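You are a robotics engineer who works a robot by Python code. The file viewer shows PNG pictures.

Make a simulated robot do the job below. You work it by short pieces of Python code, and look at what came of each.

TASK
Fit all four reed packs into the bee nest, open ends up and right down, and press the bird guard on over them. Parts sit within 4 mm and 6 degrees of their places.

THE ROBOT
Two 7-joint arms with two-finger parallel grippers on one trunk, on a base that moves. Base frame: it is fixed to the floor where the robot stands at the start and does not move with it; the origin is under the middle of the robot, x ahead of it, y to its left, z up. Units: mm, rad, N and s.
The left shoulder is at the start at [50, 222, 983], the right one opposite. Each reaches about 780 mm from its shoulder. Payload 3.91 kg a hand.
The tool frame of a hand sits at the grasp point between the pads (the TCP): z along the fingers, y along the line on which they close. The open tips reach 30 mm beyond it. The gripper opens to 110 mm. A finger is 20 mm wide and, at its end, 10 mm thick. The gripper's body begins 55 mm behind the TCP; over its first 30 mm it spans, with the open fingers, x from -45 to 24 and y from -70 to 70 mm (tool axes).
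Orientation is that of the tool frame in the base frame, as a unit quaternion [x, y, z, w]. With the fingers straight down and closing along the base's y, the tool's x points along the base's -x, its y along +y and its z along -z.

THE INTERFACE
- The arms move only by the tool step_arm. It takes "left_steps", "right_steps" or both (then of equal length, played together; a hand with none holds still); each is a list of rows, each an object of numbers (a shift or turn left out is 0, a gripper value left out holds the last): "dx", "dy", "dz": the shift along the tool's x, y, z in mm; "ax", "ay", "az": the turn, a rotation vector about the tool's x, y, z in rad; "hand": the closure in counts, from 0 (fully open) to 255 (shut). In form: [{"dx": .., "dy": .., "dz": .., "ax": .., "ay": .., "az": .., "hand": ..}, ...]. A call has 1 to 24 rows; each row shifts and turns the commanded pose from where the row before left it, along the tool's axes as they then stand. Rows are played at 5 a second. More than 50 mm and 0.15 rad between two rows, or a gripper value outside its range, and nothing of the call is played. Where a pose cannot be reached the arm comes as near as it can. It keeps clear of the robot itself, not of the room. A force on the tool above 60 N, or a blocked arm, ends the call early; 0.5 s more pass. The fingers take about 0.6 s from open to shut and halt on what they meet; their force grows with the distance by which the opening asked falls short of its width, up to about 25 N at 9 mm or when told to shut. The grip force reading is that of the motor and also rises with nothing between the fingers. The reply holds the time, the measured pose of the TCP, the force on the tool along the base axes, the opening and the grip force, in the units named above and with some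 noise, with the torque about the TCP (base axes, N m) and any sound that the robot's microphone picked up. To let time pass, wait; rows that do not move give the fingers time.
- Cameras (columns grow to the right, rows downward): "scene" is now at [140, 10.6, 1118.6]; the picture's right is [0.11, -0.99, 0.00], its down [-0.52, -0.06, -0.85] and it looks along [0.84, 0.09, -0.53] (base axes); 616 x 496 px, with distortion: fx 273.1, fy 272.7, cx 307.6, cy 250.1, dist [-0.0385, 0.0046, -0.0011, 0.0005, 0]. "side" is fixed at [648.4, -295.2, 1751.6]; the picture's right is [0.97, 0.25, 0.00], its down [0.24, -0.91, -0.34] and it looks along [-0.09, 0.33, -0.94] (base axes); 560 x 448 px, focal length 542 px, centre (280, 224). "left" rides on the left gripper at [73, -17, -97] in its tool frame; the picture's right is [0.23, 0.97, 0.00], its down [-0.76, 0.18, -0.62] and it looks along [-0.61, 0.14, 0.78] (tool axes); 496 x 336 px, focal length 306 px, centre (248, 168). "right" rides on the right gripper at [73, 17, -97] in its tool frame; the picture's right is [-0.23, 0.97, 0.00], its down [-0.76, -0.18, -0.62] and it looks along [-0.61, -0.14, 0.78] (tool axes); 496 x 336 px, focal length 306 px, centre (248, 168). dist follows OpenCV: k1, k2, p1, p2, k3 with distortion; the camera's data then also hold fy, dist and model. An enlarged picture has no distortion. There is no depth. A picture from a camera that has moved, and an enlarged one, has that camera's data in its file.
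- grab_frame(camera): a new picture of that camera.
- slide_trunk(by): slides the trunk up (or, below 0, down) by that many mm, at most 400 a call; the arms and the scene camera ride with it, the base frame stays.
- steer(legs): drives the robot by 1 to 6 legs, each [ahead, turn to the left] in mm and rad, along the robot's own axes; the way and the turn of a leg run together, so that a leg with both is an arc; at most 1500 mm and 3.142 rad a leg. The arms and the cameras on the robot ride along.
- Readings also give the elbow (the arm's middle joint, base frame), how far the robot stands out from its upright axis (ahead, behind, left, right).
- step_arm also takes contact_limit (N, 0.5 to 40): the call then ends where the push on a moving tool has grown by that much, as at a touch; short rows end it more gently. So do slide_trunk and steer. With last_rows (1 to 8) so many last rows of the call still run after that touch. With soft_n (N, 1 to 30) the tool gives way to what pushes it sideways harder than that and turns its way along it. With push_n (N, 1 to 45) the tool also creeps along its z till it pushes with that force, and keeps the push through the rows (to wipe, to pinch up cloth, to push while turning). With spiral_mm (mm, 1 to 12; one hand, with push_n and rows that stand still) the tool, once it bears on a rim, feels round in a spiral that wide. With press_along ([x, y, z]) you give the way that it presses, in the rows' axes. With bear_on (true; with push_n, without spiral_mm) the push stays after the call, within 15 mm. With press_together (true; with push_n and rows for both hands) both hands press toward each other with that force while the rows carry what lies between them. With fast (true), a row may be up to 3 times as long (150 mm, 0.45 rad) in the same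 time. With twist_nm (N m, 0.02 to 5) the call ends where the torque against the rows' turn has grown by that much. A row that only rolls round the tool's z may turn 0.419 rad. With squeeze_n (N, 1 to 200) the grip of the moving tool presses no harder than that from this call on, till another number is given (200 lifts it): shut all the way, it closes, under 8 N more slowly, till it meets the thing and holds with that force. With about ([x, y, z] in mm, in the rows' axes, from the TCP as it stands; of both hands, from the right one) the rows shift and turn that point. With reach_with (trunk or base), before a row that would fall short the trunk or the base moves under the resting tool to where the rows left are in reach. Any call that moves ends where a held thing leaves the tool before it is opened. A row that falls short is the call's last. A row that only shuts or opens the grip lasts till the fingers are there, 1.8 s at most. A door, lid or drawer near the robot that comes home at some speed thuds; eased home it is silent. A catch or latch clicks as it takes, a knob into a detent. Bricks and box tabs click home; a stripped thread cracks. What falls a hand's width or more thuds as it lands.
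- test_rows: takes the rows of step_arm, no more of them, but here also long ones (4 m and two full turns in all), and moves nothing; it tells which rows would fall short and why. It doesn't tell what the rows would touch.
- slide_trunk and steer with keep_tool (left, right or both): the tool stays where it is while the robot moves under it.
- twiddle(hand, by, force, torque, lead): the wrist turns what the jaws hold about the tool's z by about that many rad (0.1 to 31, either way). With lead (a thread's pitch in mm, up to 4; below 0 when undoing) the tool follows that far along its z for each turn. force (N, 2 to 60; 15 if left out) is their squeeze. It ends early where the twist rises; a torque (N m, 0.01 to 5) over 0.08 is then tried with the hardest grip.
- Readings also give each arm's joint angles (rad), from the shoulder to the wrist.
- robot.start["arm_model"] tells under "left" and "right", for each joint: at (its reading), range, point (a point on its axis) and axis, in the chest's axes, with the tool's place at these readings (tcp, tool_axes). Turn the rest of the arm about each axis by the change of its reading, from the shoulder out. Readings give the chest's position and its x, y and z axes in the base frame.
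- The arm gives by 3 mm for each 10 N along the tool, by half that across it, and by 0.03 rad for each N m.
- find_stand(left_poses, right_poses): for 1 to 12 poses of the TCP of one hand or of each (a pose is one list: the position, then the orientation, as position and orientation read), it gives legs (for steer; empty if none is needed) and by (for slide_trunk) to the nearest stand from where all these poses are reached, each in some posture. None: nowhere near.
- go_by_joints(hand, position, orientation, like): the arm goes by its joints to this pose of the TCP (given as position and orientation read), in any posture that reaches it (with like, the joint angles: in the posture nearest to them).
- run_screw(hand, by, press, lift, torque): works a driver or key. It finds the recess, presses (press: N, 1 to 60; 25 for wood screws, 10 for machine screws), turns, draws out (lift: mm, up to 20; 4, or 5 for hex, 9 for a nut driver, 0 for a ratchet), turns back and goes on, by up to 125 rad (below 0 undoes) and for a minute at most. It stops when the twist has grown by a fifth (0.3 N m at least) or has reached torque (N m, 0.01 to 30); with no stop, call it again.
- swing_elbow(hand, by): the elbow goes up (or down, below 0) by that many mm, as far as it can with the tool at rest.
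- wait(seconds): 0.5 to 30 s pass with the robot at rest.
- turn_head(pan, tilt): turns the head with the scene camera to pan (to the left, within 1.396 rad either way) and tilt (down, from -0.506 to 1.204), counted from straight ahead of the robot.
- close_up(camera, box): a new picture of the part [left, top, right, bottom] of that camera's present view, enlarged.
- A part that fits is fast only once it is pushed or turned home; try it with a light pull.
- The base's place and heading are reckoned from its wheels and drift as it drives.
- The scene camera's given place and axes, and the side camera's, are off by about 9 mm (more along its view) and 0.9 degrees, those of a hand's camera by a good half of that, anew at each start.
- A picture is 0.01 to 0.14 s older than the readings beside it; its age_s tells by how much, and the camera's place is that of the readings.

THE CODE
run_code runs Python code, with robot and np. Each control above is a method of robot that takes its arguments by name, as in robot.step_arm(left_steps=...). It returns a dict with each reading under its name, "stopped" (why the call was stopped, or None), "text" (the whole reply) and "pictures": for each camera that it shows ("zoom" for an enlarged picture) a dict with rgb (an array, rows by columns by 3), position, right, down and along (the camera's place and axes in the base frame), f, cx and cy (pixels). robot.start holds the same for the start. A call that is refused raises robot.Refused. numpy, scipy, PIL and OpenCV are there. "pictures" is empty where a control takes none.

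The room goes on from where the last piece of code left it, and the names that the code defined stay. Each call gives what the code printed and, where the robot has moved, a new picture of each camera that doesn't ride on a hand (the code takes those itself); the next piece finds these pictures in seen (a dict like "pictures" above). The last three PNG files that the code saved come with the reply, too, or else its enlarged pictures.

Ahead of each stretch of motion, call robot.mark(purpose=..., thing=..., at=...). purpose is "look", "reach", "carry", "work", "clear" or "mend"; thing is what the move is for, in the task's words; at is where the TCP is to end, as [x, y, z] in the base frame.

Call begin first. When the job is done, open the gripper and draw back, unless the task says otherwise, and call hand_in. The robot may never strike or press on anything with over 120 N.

Request:
begin()

```text
The code runs in /workdir/runs/start0.
t: 0.0
left_position: [420.2, 200.3, 1153.4]
left_orientation: [-0.001, 1.0, 0.0, 0.0]
left_contact_force: [-0.1, 0.3, 0.5]
left_ft_torque: [-0.01, -0.01, 0.02]
left_opening: 110.0
left_grasp_force: 0.0
left_joint angles: [2.564, 0.464, -2.005, 1.121, -0.806, 2.011, -2.506]
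left_elbow: [206.4, 339.6, 1208.7]
right_position: [323.6, -110.3, 1165.2]
right_orientation: [-0.001, 1.0, 0.0, 0.0]
right_contact_force: [0.6, -0.1, -0.4]
right_ft_torque: [-0.02, 0.01, 0.01]
right_opening: 110.4
right_grasp_force: 0.1
right_joint angles: [2.588, 0.442, -1.695, 1.395, -0.675, 2.011, -2.037]
right_elbow: [198.9, -331.9, 1220.3]
trunk travel left (down, up): [-225.0, 257.0]
robot x, y, heading: [-1.6, 1.1, 0.007]
stands out: [468.0, 293.0, 412.0, 397.0]
chest position: [-0.1, -1.0, 982.9]
chest axes: [[1.0, 0.0, 0.0], [0.0, 1.0, 0.0], [0.0, 0.0, 1.0]]
head pan, tilt: [0.106, 0.555]
at 0 s; pictures: scene, side
```

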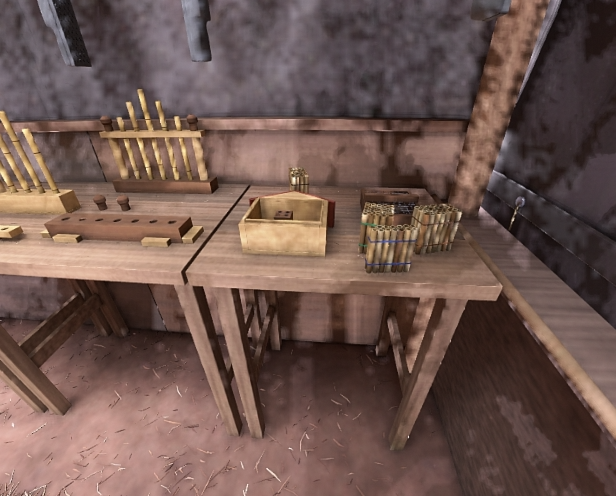

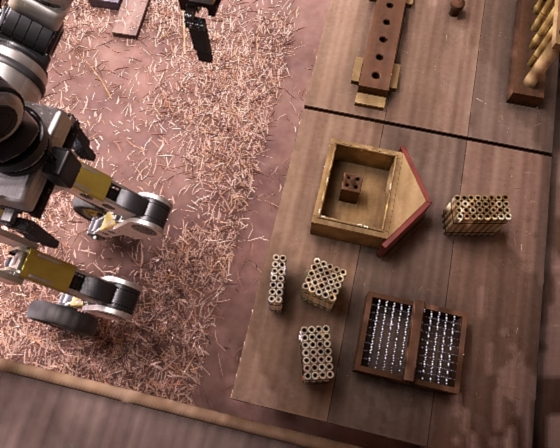

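```python
import numpy as np, cv2
from PIL import Image
print(robot.start.keys())
for k,v in robot.start['pictures'].items():
    print(k,{a:b for a,b in v.items() if a!='rgb'})
print(robot.start['arm_model'])
Z={}
def cu(name,cam,box):
    r=robot.close_up(camera=cam,box=box)
    p=r['pictures']['zoom']; Z[name]=p
    Image.fromarray(p['rgb']).save(name+'.png')
    print(name,p['rgb'].shape,{a:b for a,b in p.items() if a!='rgb'})
    return p
cu('s_nest','side',[300,125,440,265]);
cu('s_packs','side',[250,245,390,395]);
cu('s_guard','side',[345,280,475,405]);
```

```text
dict_keys(['stopped', 'text', 't', 'left_position', 'left_orientation', 'left_contact_force', 'left_ft_torque', 'left_opening', 'left_grasp_force', 'left_joint angles', 'left_elbow', 'right_position', 'right_orientation', 'right_contact_force', 'right_ft_torque', 'right_opening', 'right_grasp_force', 'right_joint angles', 'right_elbow', 'trunk travel left (down, up)', 'robot x, y, heading', 'stands out', 'chest position', 'chest axes', 'head pan, tilt', 'pictures', 'arm_model'])
scene {'position': array([ 140. ,   10.6, 1118.6]), 'right': array([ 0.106 , -0.9944,  0.    ]), 'down': array([-0.5244, -0.0559, -0.8496]), 'along': array([ 0.8449,  0.09  , -0.5274]), 'f': 273.1, 'cx': 307.6, 'cy': 250.1, 'fy': 272.7, 'dist': array([-0.0385,  0.0046, -0.0011,  0.0005,  0.    ]), 'model': 'radial', 'age_s': 0.045}
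right {'position': array([ 248.2,  -93.9, 1261.4]), 'right': array([2.269e-01, 9.739e-01, 9.000e-04]), 'down': array([ 0.7619, -0.1781,  0.6227]), 'along': array([ 0.6067, -0.1406, -0.7825]), 'f': 305.9, 'cx': 248.0, 'cy': 168.0, 'age_s': 0.023}
left {'position': array([ 347.4,  182.1, 1249.5]), 'right': array([-0.2301,  0.9731, -0.0017]), 'down': array([0.7614, 0.1812, 0.6224]), 'along': array([ 0.606 ,  0.1419, -0.7827]), 'f': 305.9, 'cx': 248.0, 'cy': 168.0, 'age_s': 0.044}
side {'position': array([ 648.4, -295.2, 1751.6]), 'right': array([0.9676, 0.2525, 0.    ]), 'down': array([ 0.2376, -0.9105, -0.3384]), 'along': array([-0.0854,  0.3274, -0.941 ]), 'f': 541.8, 'cx': 280.0, 'cy': 224.0, 'age_s': 0.04}
{'left': {'at': [2.56441, 0.46478, -2.00503, 1.12102, -0.80617, 2.00992, -2.50682], 'range': [[-1.15192, 2.96706], [-0.40143, 2.56563], [-2.56563, 2.56563], [0.03491, 2.51327], [-2.86234, 2.86234], [-2.00713, 2.00713], [-3.00197, 3.00197]], 'point': [[50.0, 157.8, 0.0], [50.0, 222.2, 0.0], [93.6, 262.3, 66.9], [206.7, 339.4, 225.1], [277.7, 305.2, 276.9], [420.5, 200.3, 360.3], [420.6, 200.3, 305.3]], 'axis': [[0.0, -1.0, 0.0], [-0.838, 0.0, 0.5457], [-0.4878, -0.4482, -0.7491], [0.6573, 0.3761, -0.6531], [-0.7294, 0.5354, -0.4258], [0.5918, 0.8061, -0.0002], [-0.0004, 0.0006, 1.0]], 'slides': [False, False, False, False, False, False, False], 'tcp': [420.6, 200.2, 170.3], 'tool_axes': [[-1.0, -0.0015, -0.0004], [-0.0015, 1.0, -0.0006], [0.0004, -0.0006, -1.0]]}, 'right': {'at': [2.58885, 0.44087, -1.69541, 1.39417, -0.67579, 2.00992, -2.03628], 'range': [[-1.15192, 2.96706], [-0.40143, 2.56563], [-2.56563, 2.56563], [0.03491, 2.51327], [-2.86234, 2.86234], [-2.00713, 2.00713], [-3.00197, 3.00197]], 'point': [[50.0, -157.8, 0.0], [50.0, -222.2, 0.0], [92.4, -260.3, 68.7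], [197.9, -331.3, 235.0], [243.5, -268.3, 288.3], [323.1, -110.0, 371.7], [323.1, -110.0, 316.7]], 'axis': [[0.0, -1.0, 0.0], [0.8511, 0.0, -0.5251], [0.4749, -0.4268, 0.7697], [-0.8166, 0.1124, 0.5661], [0.4064, 0.8084, 0.4257], [-0.8935, 0.4491, 0.0002], [0.0001, 0.0006, -1.0]], 'slides': [False, False, False, False, False, False, False], 'tcp': [323.1, -109.9, 181.7], 'tool_axes': [[-1.0, 0.0003, -0.0001], [0.0003, 1.0, 0.0006], [0.0001, 0.0006, -1.0]]}}
s_nest (448, 560, 3) {'position': array([ 648.4, -295.2, 1751.6]), 'right': array([0.9676, 0.2525, 0.    ]), 'down': array([ 0.2376, -0.9105, -0.3384]), 'along': array([-0.0854,  0.3274, -0.941 ]), 'f': 1733.7, 'cx': -8.0, 'cy': 316.8, 'age_s': 0.04}
s_packs (448, 560, 3) {'position': array([ 648.4, -295.2, 1751.6]), 'right': array([0.9676, 0.2525, 0.    ]), 'down': array([ 0.2376, -0.9105, -0.3384]), 'along': array([-0.0854,  0.3274, -0.941 ]), 'f': 1618.1, 'cx': 160.5, 'cy': -62.7, 'age_s': 0.04}
s_guard (448, 560, 3) {'position': array([ 648.4, -295.2, 1751.6]), 'right': array([0.9676, 0.2525, 0.    ]), 'down': array([ 0.2376, -0.9105, -0.3384]), 'along': array([-0.0854,  0.3274, -0.941 ]), 'f': 1941.8, 'cx': -185.9, 'cy': -200.7, 'age_s': 0.04}
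at 0 s; pictures: s_nest.png, s_packs.png, s_guard.png
```

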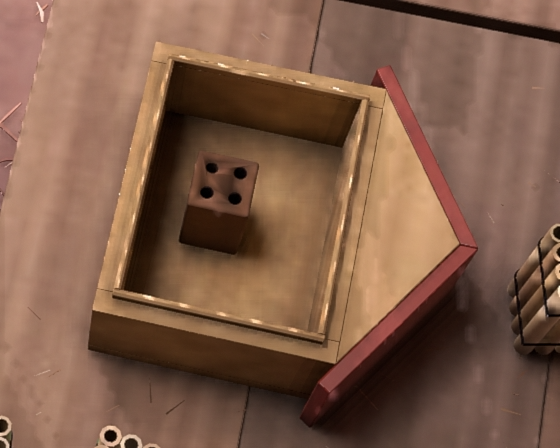

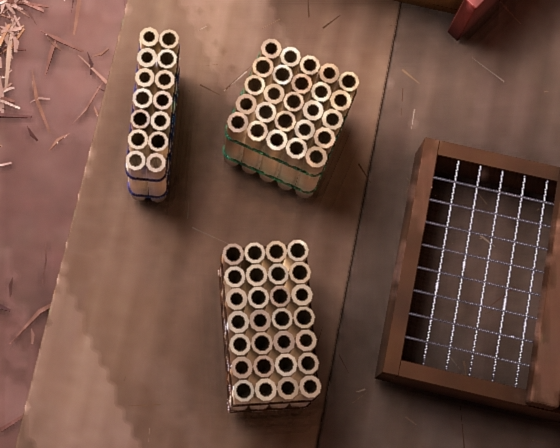

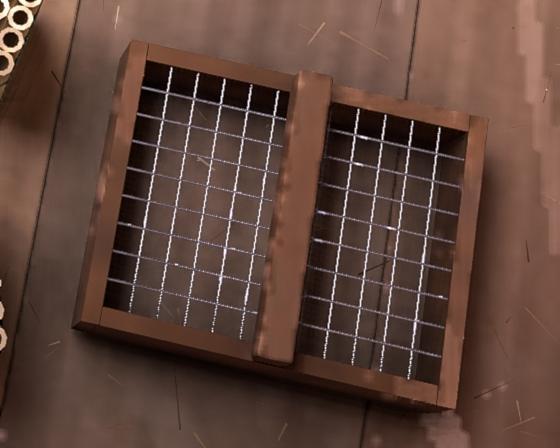

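```python
cu('s_p4','side',[430,175,530,255]);
cu('c_nest','scene',[230,160,345,265]);
cu('c_packs','scene',[350,180,470,280]);
```

```text
s_p4 (448, 560, 3) {'position': array([ 648.4, -295.2, 1751.6]), 'right': array([0.9676, 0.2525, 0.    ]), 'down': array([ 0.2376, -0.9105, -0.3384]), 'along': array([-0.0854,  0.3274, -0.941 ]), 'f': 3034.0, 'cx': -840.0, 'cy': 274.4, 'age_s': 0.04}
c_nest (500, 616, 3) {'position': array([ 140. ,   10.6, 1118.6]), 'right': array([ 0.106 , -0.9944,  0.    ]), 'down': array([-0.5244, -0.0559, -0.8496]), 'along': array([ 0.8449,  0.09  , -0.5274]), 'f': 1291.9, 'cx': 404.0, 'cy': 429.6, 'age_s': 0.045}
c_packs (500, 616, 3) {'position': array([ 140. ,   10.6, 1118.6]), 'right': array([ 0.106 , -0.9944,  0.    ]), 'down': array([-0.5244, -0.0559, -0.8496]), 'along': array([ 0.8449,  0.09  , -0.5274]), 'f': 1346.2, 'cx': -202.9, 'cy': 350.3, 'age_s': 0.045}
at 0 s; pictures: s_p4.png, c_nest.png, c_packs.png
```

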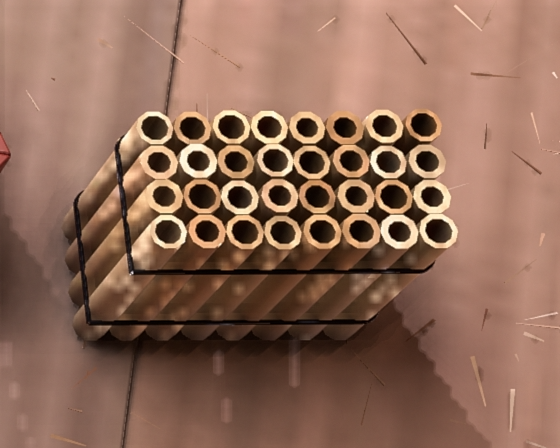

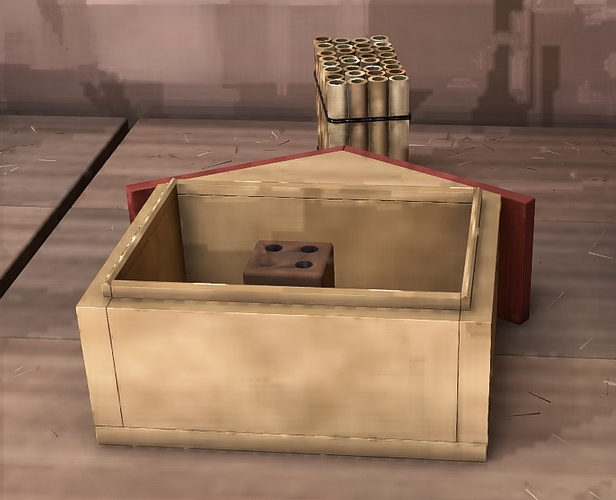

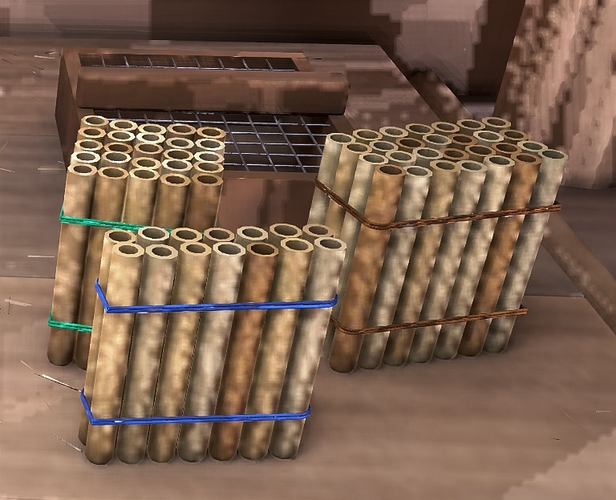

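```python
def gf(name,cam,scale=2):
    r=robot.grab_frame(camera=cam)
    p=r['pictures'][cam]; Z[name]=p
    im=Image.fromarray(p['rgb'])
    im.resize((im.width*scale,im.height*scale),Image.LANCZOS).save(name+'.png')
    print(name,p['rgb'].shape,{a:b for a,b in p.items() if a!='rgb'})
    return p
gf('l0','left');gf('r0','right');gf('side0','side');
```

```text
l0 (336, 496, 3) {'position': array([ 347.4,  182.1, 1249.5]), 'right': array([-0.2301,  0.9731, -0.0017]), 'down': array([0.7614, 0.1812, 0.6224]), 'along': array([ 0.606 ,  0.1419, -0.7827]), 'f': 305.9, 'cx': 248.0, 'cy': 168.0, 'age_s': 0.044}
r0 (336, 496, 3) {'position': array([ 248.2,  -93.9, 1261.4]), 'right': array([2.269e-01, 9.739e-01, 9.000e-04]), 'down': array([ 0.7619, -0.1781,  0.6227]), 'along': array([ 0.6067, -0.1406, -0.7825]), 'f': 305.9, 'cx': 248.0, 'cy': 168.0, 'age_s': 0.023}
side0 (448, 560, 3) {'position': array([ 648.4, -295.2, 1751.6]), 'right': array([0.9676, 0.2525, 0.    ]), 'down': array([ 0.2376, -0.9105, -0.3384]), 'along': array([-0.0854,  0.3274, -0.941 ]), 'f': 541.8, 'cx': 280.0, 'cy': 224.0, 'age_s': 0.04}
at 0 s; pictures: l0.png, r0.png, side0.png
```

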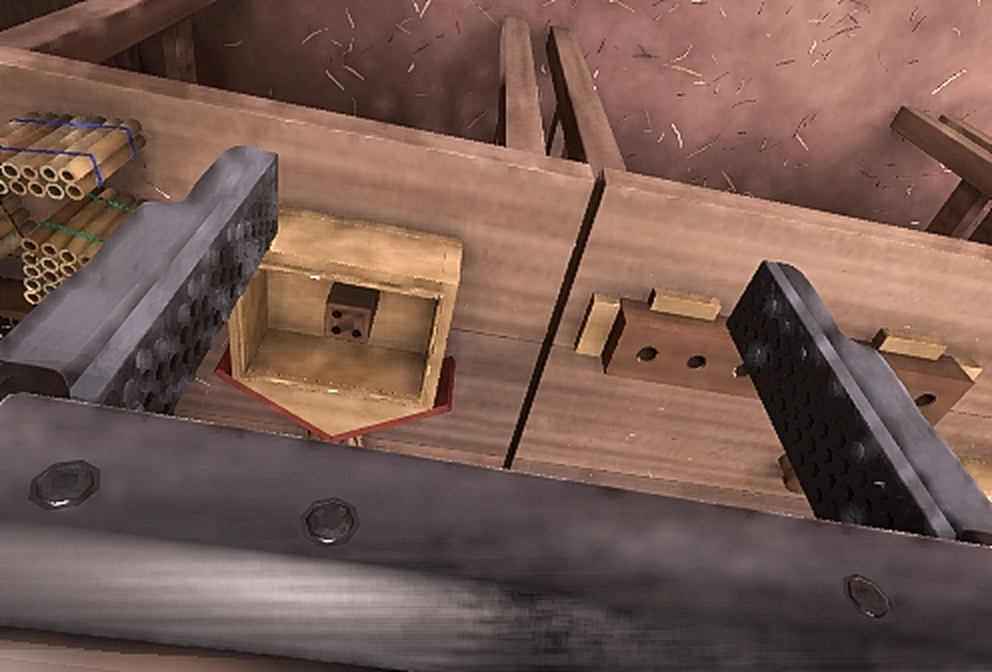

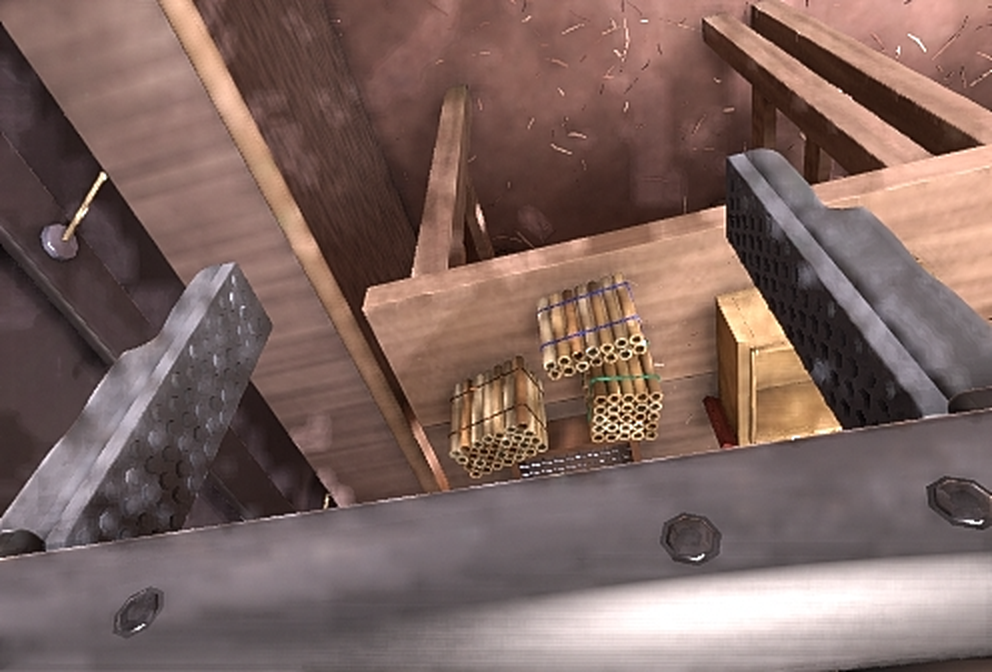

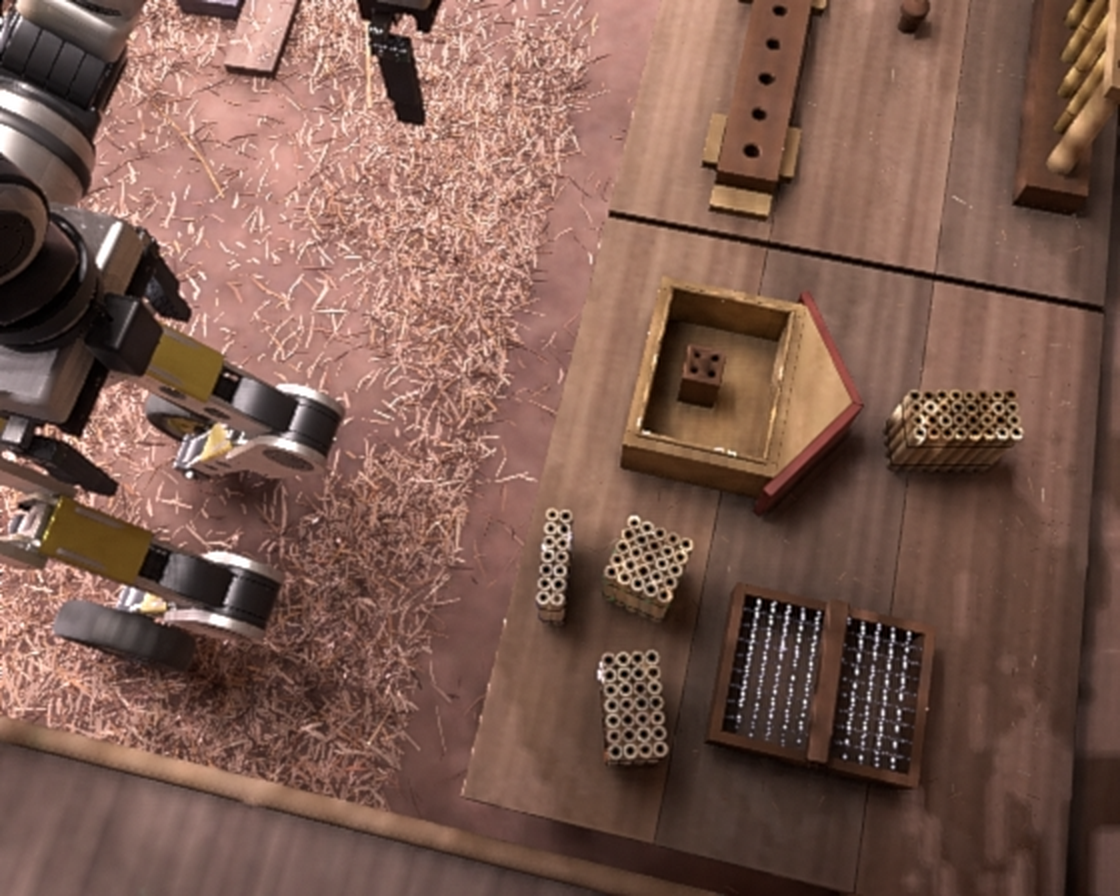

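```python
cu('l_nest','left',[100,95,245,230]);
cu('r_packs','right',[215,130,345,245]);
cu('c_guard','scene',[350,170,440,230]);
```

```text
l_nest (336, 496, 3) {'position': array([ 347.4,  182.1, 1249.5]), 'right': array([-0.2301,  0.9731, -0.0017]), 'down': array([0.7614, 0.1812, 0.6224]), 'along': array([ 0.606 ,  0.1419, -0.7827]), 'f': 761.3, 'cx': 435.9, 'cy': 181.7, 'age_s': 0.044}
r_packs (336, 496, 3) {'position': array([ 248.2,  -93.9, 1261.4]), 'right': array([2.269e-01, 9.739e-01, 9.000e-04]), 'down': array([ 0.7619, -0.1781,  0.6227]), 'along': array([ 0.6067, -0.1406, -0.7825]), 'f': 893.7, 'cx': 154.5, 'cy': 111.0, 'age_s': 0.023}
c_guard (500, 616, 3) {'position': array([ 140. ,   10.6, 1118.6]), 'right': array([ 0.106 , -0.9944,  0.    ]), 'down': array([-0.5244, -0.0559, -0.8496]), 'along': array([ 0.8449,  0.09  , -0.5274]), 'f': 1841.5, 'cx': -286.4, 'cy': 591.0, 'age_s': 0.045}
at 0 s; pictures: l_nest.png, r_packs.png, c_guard.png
```

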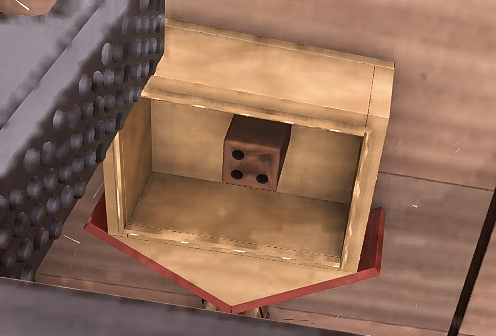

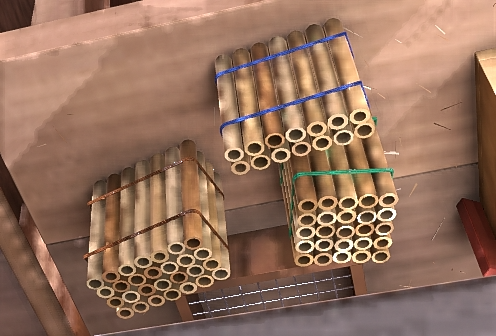

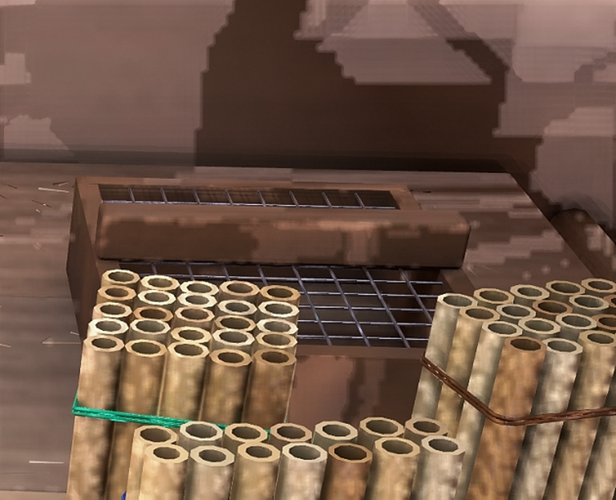

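```python
def ray(p,u,v):
    fy=p.get('fy',p['f'])
    x=(u-p['cx'])/p['f']; y=(v-p['cy'])/fy
    if 'dist' in p:
        q=cv2.undistortPoints(np.array([[[x,y]]],float),np.eye(3),np.array(p['dist']))[0,0]; x,y=q
    d=np.array(p['right'])*x+np.array(p['down'])*y+np.array(p['along'])
    return np.array(p['position'],float),d/np.linalg.norm(d)
def proj(p,X):
    d=np.asarray(X,float)-p['position']
    z=d@p['along']
    return np.stack([p['cx']+p['f']*(d@p['right'])/z,p['cy']+p['f']*(d@p['down'])/z],-1)
def tri(obs):
    A=np.zeros((3,3));b=np.zeros(3);R=[]
    for n,u,v in obs:
        o,d=ray(Z[n],u,v);M=np.eye(3)-np.outer(d,d);A+=M;b+=M@o;R.append((o,d))
    X=np.linalg.solve(A,b)
    return X,[round(float(np.linalg.norm(np.cross(X-o,d))),1) for o,d in R]
def onz(n,u,v,z):
    o,d=ray(Z[n] if isinstance(n,str) else n,u,v);return o+d*(z-o[2])/d[2]
np.set_printoptions(precision=1,suppress=True)
OBS={
'nNL':[('s_nest',156,43),('c_nest',77,305),('l_nest',391,118)],
'nNR':[('s_nest',92,311),('c_nest',496,322)],
'nFL':[('s_nest',387,90),('l_nest',357,272)],
'nFR':[('s_nest',337,363),('c_nest',501,193),('l_nest',107,235)],
'nNRb':[('s_nest',88,349),('c_nest',486,461)],
'nNLb':[('c_nest',97,443),('l_nest',394,64)],
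'apex':[('s_nest',477,247),('c_nest',344,146),('l_nest',232,314)],
'hFL':[('s_nest',240,173),('c_nest',274,248),('l_nest',262,179)],
'hFR':[('s_nest',235,198),('c_nest',310,249),('l_nest',237,174)],
'hNR':[('s_nest',207,192),('c_nest',304,264),('l_nest',238,155)],
'bNL':[('s_packs',149,37),('c_packs',125,250),('r_packs',359,116)],
'bNR':[('s_packs',135,160),('c_packs',330,243),('r_packs',234,154)],
'bFR':[('s_packs',156,162),('c_packs',318,230),('r_packs',240,167)],
'gNL':[('s_packs',271,48),('c_packs',81,170),('r_packs',386,200)],
'gNR':[('s_packs',237,122),('c_packs',208,179),('r_packs',307,204)],
'gFL':[('s_packs',349,81),('c_packs',94,120),('r_packs',381,256)],
'gFR':[('s_packs',317,157),('c_packs',211,131),('r_packs',304,259)],
'rNL':[('s_packs',233,253),('c_packs',390,170),('r_packs',192,244)],
'rNR':[('s_packs',243,391),('c_packs',552,154),('r_packs',95,283)],
'rFL':[('s_packs',298,250),('c_packs',339,137),('r_packs',221,274)],
'rFR':[('s_packs',310,386),('c_packs',496,122),('r_packs',125,312)],
'kNL':[('s_p4',154,127),('c_nest',336,82)],
'kNR':[('s_p4',168,231),('c_nest',398,78)],
'kFL':[('s_p4',423,124),('c_nest',323,39)],
'kFR':[('s_p4',437,231),('c_nest',380,38)],
}
for k,o in OBS.items(): print(k,*tri(o))
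```

```text
nNL [614.3 205.8 865.2] [6.4, 9.8, 12.6]
nNR [619.8  24.9 874.8] [1.7, 1.7]
nFL [754.4 215.7 847. ] [2.3, 2.3]
nFR [752.1  34.2 869. ] [2.0, 11.5, 12.6]
nNRb [620.7  27.  805.4] [1.9, 1.9]
nNLb [604.  205.2 808.4] [8.6, 8.6]
apex [814.8 122.5 867.7] [3.3, 11.5, 13.0]
hFL [678.8 134.  866.9] [3.9, 10.1, 12.0]
hFR [679.1 117.7 866.9] [3.5, 10.5, 12.4]
hNR [663.2 117.5 866.8] [3.5, 10.2, 12.0]
bNL [574.4 -56.4 891. ] [5.1, 6.7, 8.5]
bNR [ 583.9 -126.9  893.3] [6.7, 7.8, 8.6]
bFR [ 595.1 -125.2  892.7] [6.8, 7.9, 8.7]
gNL [641.5 -46.  891.2] [4.9, 6.8, 8.6]
gNR [632.5 -92.3 893.5] [5.9, 7.8, 9.2]
gFL [686.9 -53.7 893.9] [4.7, 7.5, 9.3]
gFR [ 678.7 -100.1  894.3] [5.6, 8.1, 9.5]
rNL [ 646.8 -163.1  895.5] [7.1, 7.7, 8.0]
rNR [ 667.8 -229.9  895.9] [7.7, 8.7, 8.4]
rFL [ 679.9 -151.8  894.2] [6.2, 7.9, 8.7]
rFR [ 700.5 -218.9  895.5] [7.6, 8.9, 8.8]
kNL [850.8 123.8 901.5] [1.1, 1.1]
kNR [859.5  90.2 902.5] [0.5, 0.5]
kFL [928.7 143.7 904.2] [0.9, 0.9]
kFR [936.9 109.9 903.7] [0.5, 0.5]
at 0 s; pictures: none, as the robot has not moved
```

```python
from scipy.spatial.transform import Rotation as Rot
from scipy.optimize import least_squares
from PIL import ImageDraw
S0=robot.start
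def pose(r,h): return np.array(r[h+'_position'],float),Rot.from_quat(r[h+'_orientation']).as_matrix()
def tips(r,h,op=None):
    P,R=pose(r,h); op=op or r[h+'_opening']; out=[]
    for s in (-1,1):
        for x,y in ((10,0),(-10,0),(-10,10),(10,10)):
            out.append(P+R@np.array([x,s*(op/2+y),30]))
    return np.array(out)
def show(name,pts=None,scale=2,box=None,out=None,lines=None,grid=0):
    p=Z[name]; im=Image.fromarray(p['rgb'])
    box=box or [0,0,im.width,im.height]
    im=im.crop(box); im=im.resize((im.width*scale,im.height*scale),Image.BICUBIC)
    d=ImageDraw.Draw(im)
    T=lambda u,v:((u-box[0])*scale,(v-box[1])*scale)
    if grid:
        for u in range((box[0]//grid+1)*grid,box[2],grid):
            d.line([T(u,box[1]),(T(u,0)[0],8)],fill=(0,255,255)); d.text((T(u,0)[0]+2,8),str(u),fill=(0,255,255))
        for v in range((box[1]//grid+1)*grid,box[3],grid):
            d.line([T(box[0],v),(8,T(0,v)[1])],fill=(0,255,255)); d.text((10,T(0,v)[1]-4),str(v),fill=(0,255,255))
    if lines is not None:
        for L in lines: d.line([T(*q) for q in L],fill=(0,255,0),width=1)
    if pts is not None:
        for u,v in pts:
            x,y=T(u,v); d.line([x-4,y,x+4,y],fill=(255,0,0)); d.line([x,y-4,x,y+4],fill=(255,0,0))
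    im.save((out or name)+'.png')
cu('l_f1','left',[80,60,180,140]); cu('l_f2','left',[340,115,440,195])
cu('r_f1','right',[60,115,160,195]); cu('r_f2','right',[335,60,435,140])
cu('s_fl','side',[160,0,240,70]); cu('s_fr','side',[0,110,130,260]); cu('c_fl','scene',[35,0,230,90])
ims=[]
for n,h in (('l_f1','left'),('l_f2','left'),('r_f1','right'),('r_f2','right')):
    show(n,proj(Z[n],tips(S0,h)),scale=1); ims.append(np.array(Image.open(n+'.png')))
Image.fromarray(np.vstack([np.hstack(ims[:2]),np.hstack(ims[2:])])).save('m1.png')
show('s_fl',proj(Z['s_fl'],tips(S0,'left')),scale=1);show('s_fr',proj(Z['s_fr'],tips(S0,'right')),scale=1)
Image.fromarray(np.hstack([np.array(Image.open(n+'.png')) for n in ('s_fl','s_fr')])).save('m2.png')
show('c_fl',proj(Z['c_fl'],tips(S0,'left')),scale=2,out='m3')
for n,h in (('l_f1','left'),('l_f2','left'),('r_f1','right'),('r_f2','right'),('s_fl','left'),('s_fr','right'),('c_fl','left')):
    print(n,proj(Z[n],tips(S0,h)).round(0).tolist())
```

```text
l_f1 (336, 496, 3) {'position': array([ 347.4,  182.1, 1249.5]), 'right': array([-0.2,  1. , -0. ]), 'down': array([0.8, 0.2, 0.6]), 'along': array([ 0.6,  0.1, -0.8]), 'f': 1284.6, 'cx': 743.6, 'cy': 453.6, 'age_s': 0.044}
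l_f2 (336, 496, 3) {'position': array([ 347.4,  182.1, 1249.5]), 'right': array([-0.2,  1. , -0. ]), 'down': array([0.8, 0.2, 0.6]), 'along': array([ 0.6,  0.1, -0.8]), 'f': 1284.6, 'cx': -348.4, 'cy': 222.6, 'age_s': 0.044}
r_f1 (336, 496, 3) {'position': array([ 248.2,  -93.9, 1261.4]), 'right': array([0.2, 1. , 0. ]), 'down': array([ 0.8, -0.2,  0.6]), 'along': array([ 0.6, -0.1, -0.8]), 'f': 1284.6, 'cx': 827.6, 'cy': 222.6, 'age_s': 0.023}
r_f2 (336, 496, 3) {'position': array([ 248.2,  -93.9, 1261.4]), 'right': array([0.2, 1. , 0. ]), 'down': array([ 0.8, -0.2,  0.6]), 'along': array([ 0.6, -0.1, -0.8]), 'f': 1284.6, 'cx': -327.4, 'cy': 453.6, 'age_s': 0.023}
s_fl (448, 560, 3) {'position': array([ 648.4, -295.2, 1751.6]), 'right': array([1. , 0.3, 0. ]), 'down': array([ 0.2, -0.9, -0.3]), 'along': array([-0.1,  0.3, -0.9]), 'f': 3467.4, 'cx': 792.0, 'cy': 1433.6, 'age_s': 0.04}
s_fr (448, 560, 3) {'position': array([ 648.4, -295.2, 1751.6]), 'right': array([1. , 0.3, 0. ]), 'down': array([ 0.2, -0.9, -0.3]), 'along': array([-0.1,  0.3, -0.9]), 'f': 1618.1, 'cx': 836.3, 'cy': 340.5, 'age_s': 0.04}
c_fl (500, 616, 3) {'position': array([ 140. ,   10.6, 1118.6]), 'right': array([ 0.1, -1. ,  0. ]), 'down': array([-0.5, -0.1, -0.8]), 'along': array([ 0.8,  0.1, -0.5]), 'f': 796.7, 'cx': 845.9, 'cy': 791.8, 'age_s': 0.045}
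l_f1 [[255.0, 90.0], [255.0, 257.0], [162.0, 239.0], [153.0, 68.0], [1241.0, 301.0], [1167.0, 435.0], [1241.0, 450.0], [1321.0, 318.0]]
l_f2 [[-837.0, -141.0], [-837.0, 26.0], [-930.0, 8.0], [-939.0, -163.0], [149.0, 70.0], [75.0, 204.0], [149.0, 219.0], [229.0, 87.0]]
r_f1 [[352.0, 85.0], [425.0, 217.0], [351.0, 231.0], [273.0, 102.0], [1335.0, -123.0], [1333.0, 41.0], [1425.0, 23.0], [1435.0, -144.0]]
r_f2 [[-803.0, 316.0], [-730.0, 448.0], [-804.0, 462.0], [-882.0, 333.0], [180.0, 108.0], [178.0, 272.0], [270.0, 254.0], [280.0, 87.0]]
s_fl [[245.0, 309.0], [333.0, 328.0], [320.0, 366.0], [231.0, 346.0], [391.0, -78.0], [475.0, -61.0], [487.0, -95.0], [403.0, -112.0]]
s_fr [[113.0, 368.0], [159.0, 380.0], [149.0, 403.0], [103.0, 391.0], [216.0, 130.0], [260.0, 140.0], [269.0, 120.0], [225.0, 109.0]]
c_fl [[493.0, 278.0], [523.0, 280.0], [553.0, 280.0], [526.0, 278.0], [155.0, 279.0], [206.0, 280.0], [178.0, 280.0], [126.0, 279.0]]
at 0 s; pictures: s_fr.png, m2.png, m3.png
```

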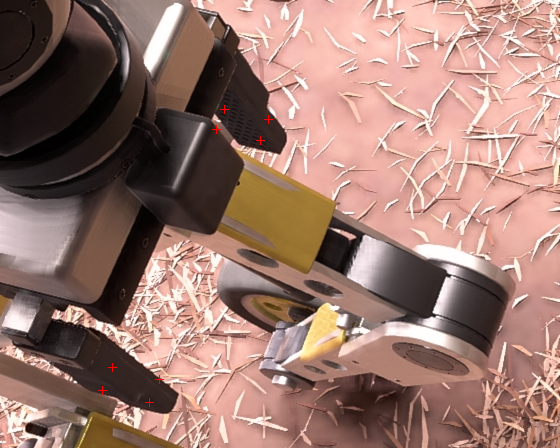

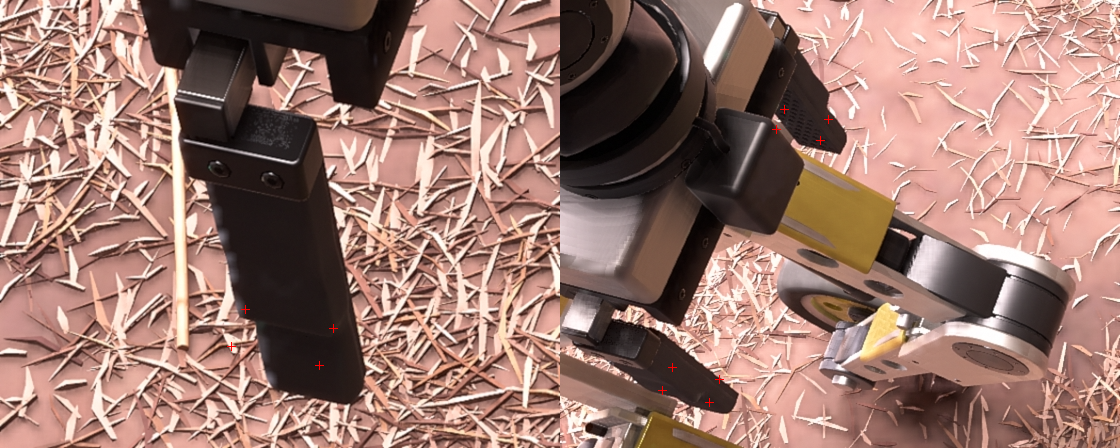

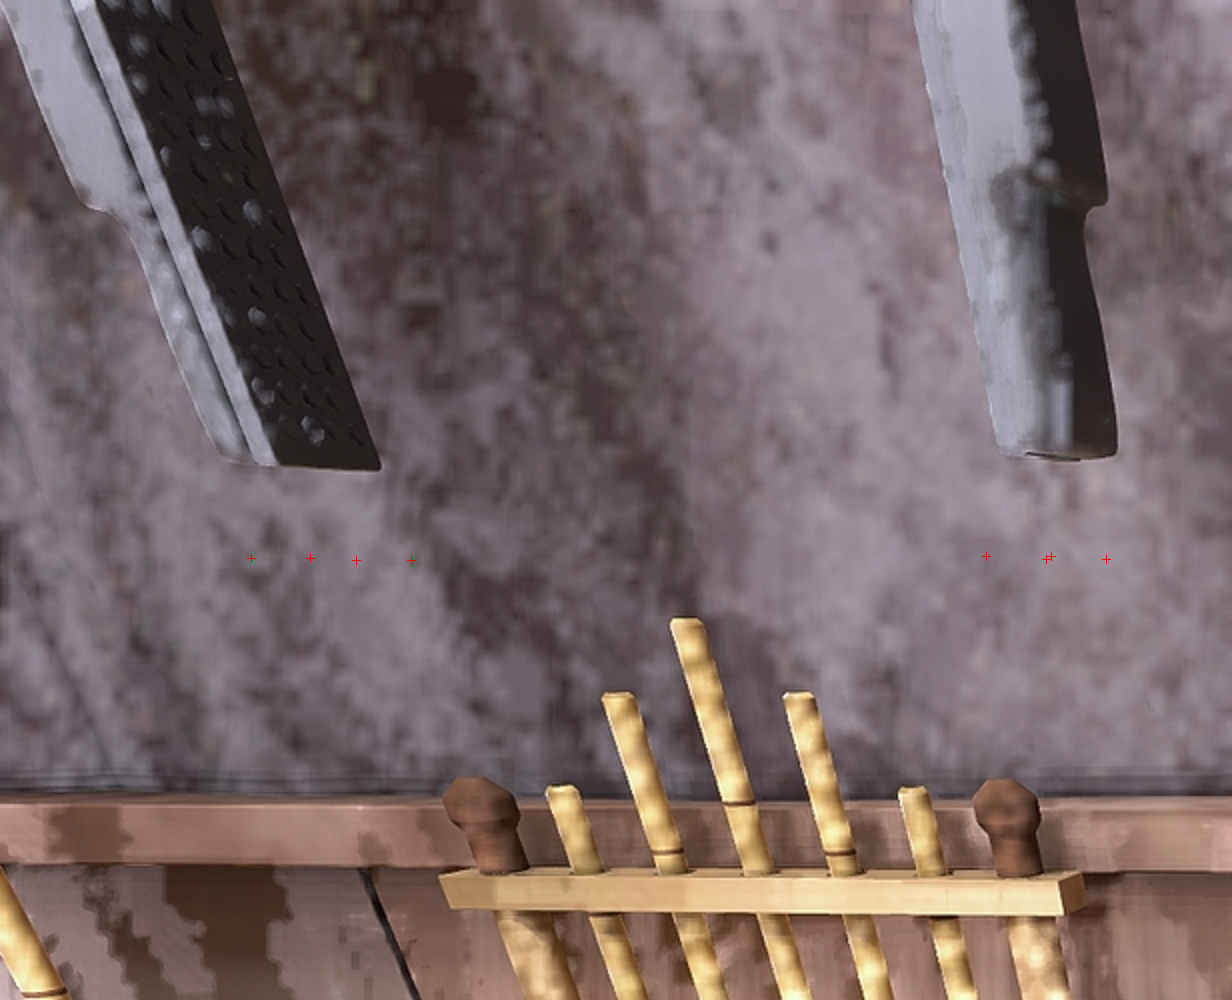

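View /workdir/runs/start0/m1.png

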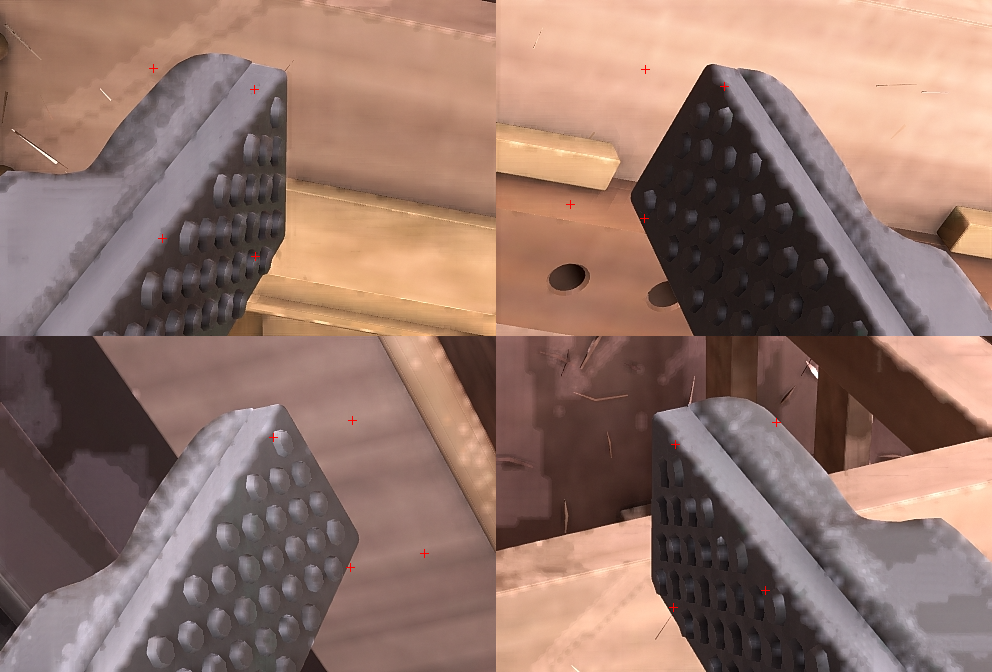

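```python
def camof(n):
    return CAM.get(n) or {'s':'side','c':'scene','l':'left','r':'right'}[n[0]]
CAM={'side0':'side'}
CAMS=['side','scene','left','right']
def corr(p,e):
    q=dict(p); B=np.array([p['right'],p['down'],p['along']],float).T
    U,_,Vt=np.linalg.svd(B); B=U@Vt
    q['position']=np.array(p['position'],float)+B@e[:3]
    B2=B@Rot.from_rotvec(e[3:6]).as_matrix()
    q['right'],q['down'],q['along']=B2.T
    return q
FOBS=[('l_f1','left',(1,-1,0),287,69),('l_f1','left',(-1,-1,0),286,238),('l_f2','left',(1,1,0),213,63),('l_f2','left',(-1,1,0),134,199),
('r_f1','right',(1,-1,0),281,67),('r_f1','right',(-1,-1,0),360,204),('r_f2','right',(1,1,0),156,77),('r_f2','right',(-1,1,0),156,246),
('c_fl','left',(1,1,0),139,233),('c_fl','left',(-1,1,0),191,235),('c_fl','left',(1,-1,0),498,228),
('s_fl','left',(1,-1,1),270,388),('s_fl','left',(-1,-1,1),357,406),
('s_fr','right',(-1,1,0),281,154),('s_fr','right',(-1,-1,1),171,414)]
keys=list(OBS)
def unpack(x):
    E={c:x[6*i:6*i+6] for i,c in enumerate(CAMS)}
    return E,x[24:27],x[27:].reshape(-1,3)
def res(x):
    E,g,X=unpack(x); r=[]
    C={n:corr(Z[n],E[camof(n)]) for n in Z}
    for c in CAMS:
        s=1 if c in('side','scene') else .55
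        r+=list(E[c][:3]/(np.array([5,5,8])*s))+list(E[c][3:]/(0.009*s))
    r+=list(g/np.array([1,1,1.5]))
    for k,Xi in zip(keys,X):
        for n,u,v in OBS[k]: r+=list((proj(C[n],Xi)-[u,v])/1.5)
    for n,h,(sx,sy,o),u,v in FOBS:
        P,R=pose(S0,h)
        Xi=P+R@np.array([sx*(10+g[0]),sy*(55+g[1]+o*8),30+g[2]])
        r+=list((proj(C[n],Xi)-[u,v])/(2.5 if n[0] in 'lr' else 5))
    D=dict(zip(keys,X))
    for grp in (['nNL','nNR','nFL','nFR'],['hFL','hFR','hNR'],[k for k in keys if k[0] in 'bgrk'],['nNRb','nNLb']):
        z=np.array([D[k][2] for k in grp]); r+=list((z-z.mean())/0.7)
    r+=list((D['nNR']-D['nNRb'])[:2]/.7)+list((D['nNL']-D['nNLb'])[:2]/.7)
    return np.array(r)
x0=np.concatenate([np.zeros(27)]+[tri(OBS[k])[0] for k in keys])
sol=least_squares(res,x0,loss='soft_l1',x_scale='jac')
E,g,X=unpack(sol.x)
np.set_printoptions(precision=2,suppress=True)
for c in CAMS: print(c,E[c][:3],np.degrees(E[c][3:]))
print(g, np.sqrt(np.mean(sol.fun**2)))
D0=dict(zip(keys,X))
for k in keys: print(k,D0[k],[ (proj(corr(Z[n],E[camof(n)]),D0[k])-[u,v]).round(1).tolist() for n,u,v in OBS[k]])
for n,h,(sx,sy,o),u,v in FOBS:
    P,R=pose(S0,h);Xi=P+R@np.array([sx*(10+g[0]),sy*(55+g[1]+o*8),30+g[2]]);print(n,proj(corr(Z[n],E[camof(n)]),Xi)-[u,v])
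```

```text
side [ 1.03 -2.9  -6.46] [ 0.28 -0.57 -0.09]
scene [-4.13  3.47 13.21] [-0.56 -0.68  0.01]
left [-4.59  0.98  1.45] [-0.11 -0.24 -0.29]
right [3.94 1.91 4.01] [0.   0.48 0.08]
[-0.07  1.44 -0.03] 0.4832741386635922
nNL [606.61 206.49 867.55] [[0.5, -1.3], [-0.6, 0.9], [-2.5, 0.6]]
nNR [610.21  34.94 867.58] [[0.1, 0.5], [-2.5, -0.1]]
nFL [741.22 209.77 867.31] [[-0.4, -0.6], [-0.7, 0.8]]
nFR [745.31  39.07 867.82] [[-0.2, 0.9], [-0.0, 0.1], [1.1, 0.1]]
nNRb [610.28  35.85 800.48] [[-0.6, 0.8], [0.6, -0.2]]
nNLb [606.66 206.71 800.46] [[0.7, -0.5], [0.4, -1.2]]
apex [807.54 126.58 866.2 ] [[0.1, 0.2], [-0.2, -0.2], [-0.0, -0.3]]
hFL [671.02 136.77 867.74] [[0.1, 0.0], [0.0, -0.2], [0.1, -0.3]]
hFR [671.39 120.71 867.73] [[-0.3, 0.5], [-0.5, 0.0], [-0.2, 0.5]]
hNR [655.55 120.4  867.79] [[-0.1, 0.4], [-0.2, -0.0], [0.1, 0.1]]
bNL [569.34 -47.96 888.79] [[0.5, -0.8], [1.0, -0.2], [0.5, -0.5]]
bNR [ 580.19 -118.    889.39] [[0.3, 0.2], [-0.4, 0.4], [-0.5, -0.1]]
bFR [ 591.12 -116.26  888.95] [[-0.5, 0.4], [-0.4, -0.1], [-0.1, 0.2]]
gNL [636.51 -37.15 888.09] [[-0.4, -0.0], [1.0, -1.5], [1.8, -0.4]]
gNR [628.55 -83.38 889.28] [[-0.1, 0.2], [-0.5, 0.7], [-0.3, 0.6]]
gFL [682.94 -44.72 889.09] [[0.1, -0.2], [-0.2, 0.2], [-0.5, 0.1]]
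gFR [675.32 -90.98 889.19] [[-0.1, -0.1], [-0.5, 0.7], [-0.6, 0.9]]
rNL [ 644.1  -153.7   889.44] [[0.3, 1.2], [-0.0, 0.0], [0.8, -1.7]]
rNR [ 666.26 -220.5   889.12] [[0.6, -0.5], [0.4, 0.4], [-0.0, -0.1]]
rFL [ 676.91 -142.27  888.64] [[0.1, -0.6], [0.6, -0.5], [0.2, -0.0]]
rFR [ 698.87 -209.41  888.74] [[-0.3, -0.1], [-0.1, -0.3], [-0.1, 0.4]]
kNL [845.47 135.84 888.85] [[0.0, -0.3], [0.6, -0.2]]
kNR [854.72 102.53 889.01] [[0.1, -0.2], [0.4, 0.2]]
kFL [925.55 157.46 889.27] [[0.0, 0.3], [-0.6, 0.6]]
kFR [933.99 123.31 888.91] [[-0.0, -0.0], [0.1, -0.3]]
l_f1 [0.62 0.43]
l_f1 [-0.79  0.34]
l_f2 [ 0.73 -0.11]
l_f2 [-0.51 -0.98]
r_f1 [0.13 0.28]
r_f1 [ 0.04 -0.5 ]
r_f2 [ 0.25 -0.13]
r_f2 [-0.48  0.58]
c_fl [-0.85 -0.15]
c_fl [1.01 1.34]
c_fl [ 3.01 -0.88]
s_fl [ 0.12 -2.  ]
s_fl [-0.54 -1.16]
s_fr [1.67 0.05]
s_fr [1.87 0.01]
at 0 s; pictures: none, as the robot has not moved
```

```python
Z['c0']=S0['pictures']['scene']
def C(n): return corr(Z[n],E[camof(n)])
np.set_printoptions(precision=1,suppress=True)
for nm,u,v,z in [('legR',400,447,0),('legL',257,437,0),('leg2',235,433,0),('tabFR',502,287,800),('tabFL',187,273,800),('tabBR',428,189,800),('wallfoot',455,496,0),('wallfoot2',430,400,0),('bench',616,420,800),('bench2',510,310,800),('back',300,186,800)]:
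    print(nm,onz(C('c0'),u,v,z))
for nm,u,v,z in [('tabFR',232,398,800),('tabFL',305,108,800),('bench',0,362,800),('bench',330,425,800),('tabB',550,160,800)]:
    print(nm,onz(C('side0'),u,v,z))
for nm,a,b in [('knee1',(165,215),None)]: pass
# guard
print(tri([(C('s_guard'),0,0)]) if 0 else '')
Z['_a']=C('s_guard');Z['_b']=C('c_guard')
for nm,a,b in [('FL',(488,118),(74,176)),('FR',(459,397),(408,186)),('barNL',(298,70),(100,215)),('barNR',(254,354),(470,225)),('barFL',(332,76),(101,201))]:
    print(nm,*tri([('_a',*a),('_b',*b)]))
del Z['_a'],Z['_b']
show('s_guard',scale=2,grid=20); show('s_nest',scale=2,grid=20)
robot.close_up(camera='scene',box=[380,0,616,496]); 
```

```text
legR [ 609.7 -255.9    0. ]
legL [585.5 261.6   0. ]
leg2 [588.7 346.9   0. ]
tabFR [ 547.4 -278.9  800. ]
tabFL [527.6 290.9 800. ]
tabBR [1045.1 -274.9  800. ]
wallfoot [ 482.7 -408.5    0. ]
wallfoot2 [ 797.5 -405.2    0. ]
bench [ 323.6 -298.9  800. ]
bench2 [ 489.4 -264.8  800. ]
back [1029.7  146.1  800. ]
tabFR [ 553.1 -280.9  800. ]
tabFL [535.6 298.4 800. ]
bench [ 147.6 -327.2  800. ]
bench [ 722.5 -280.   800. ]
tabB [1028.4  305.1  800. ]

FL [905.  -46.6 841.5] [0.3, 0.3]
FR [ 908.9 -179.4  841.8] [3.3, 3.3]
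barNL [811.2 -50.7 859.7] [1.3, 1.3]
barNR [ 814.5 -183.2  859.9] [0.5, 0.5]
barFL [826.7 -50.8 859.9] [0.0, 0.0]
at 0 s; pictures: s_guard.png, s_nest.png
```

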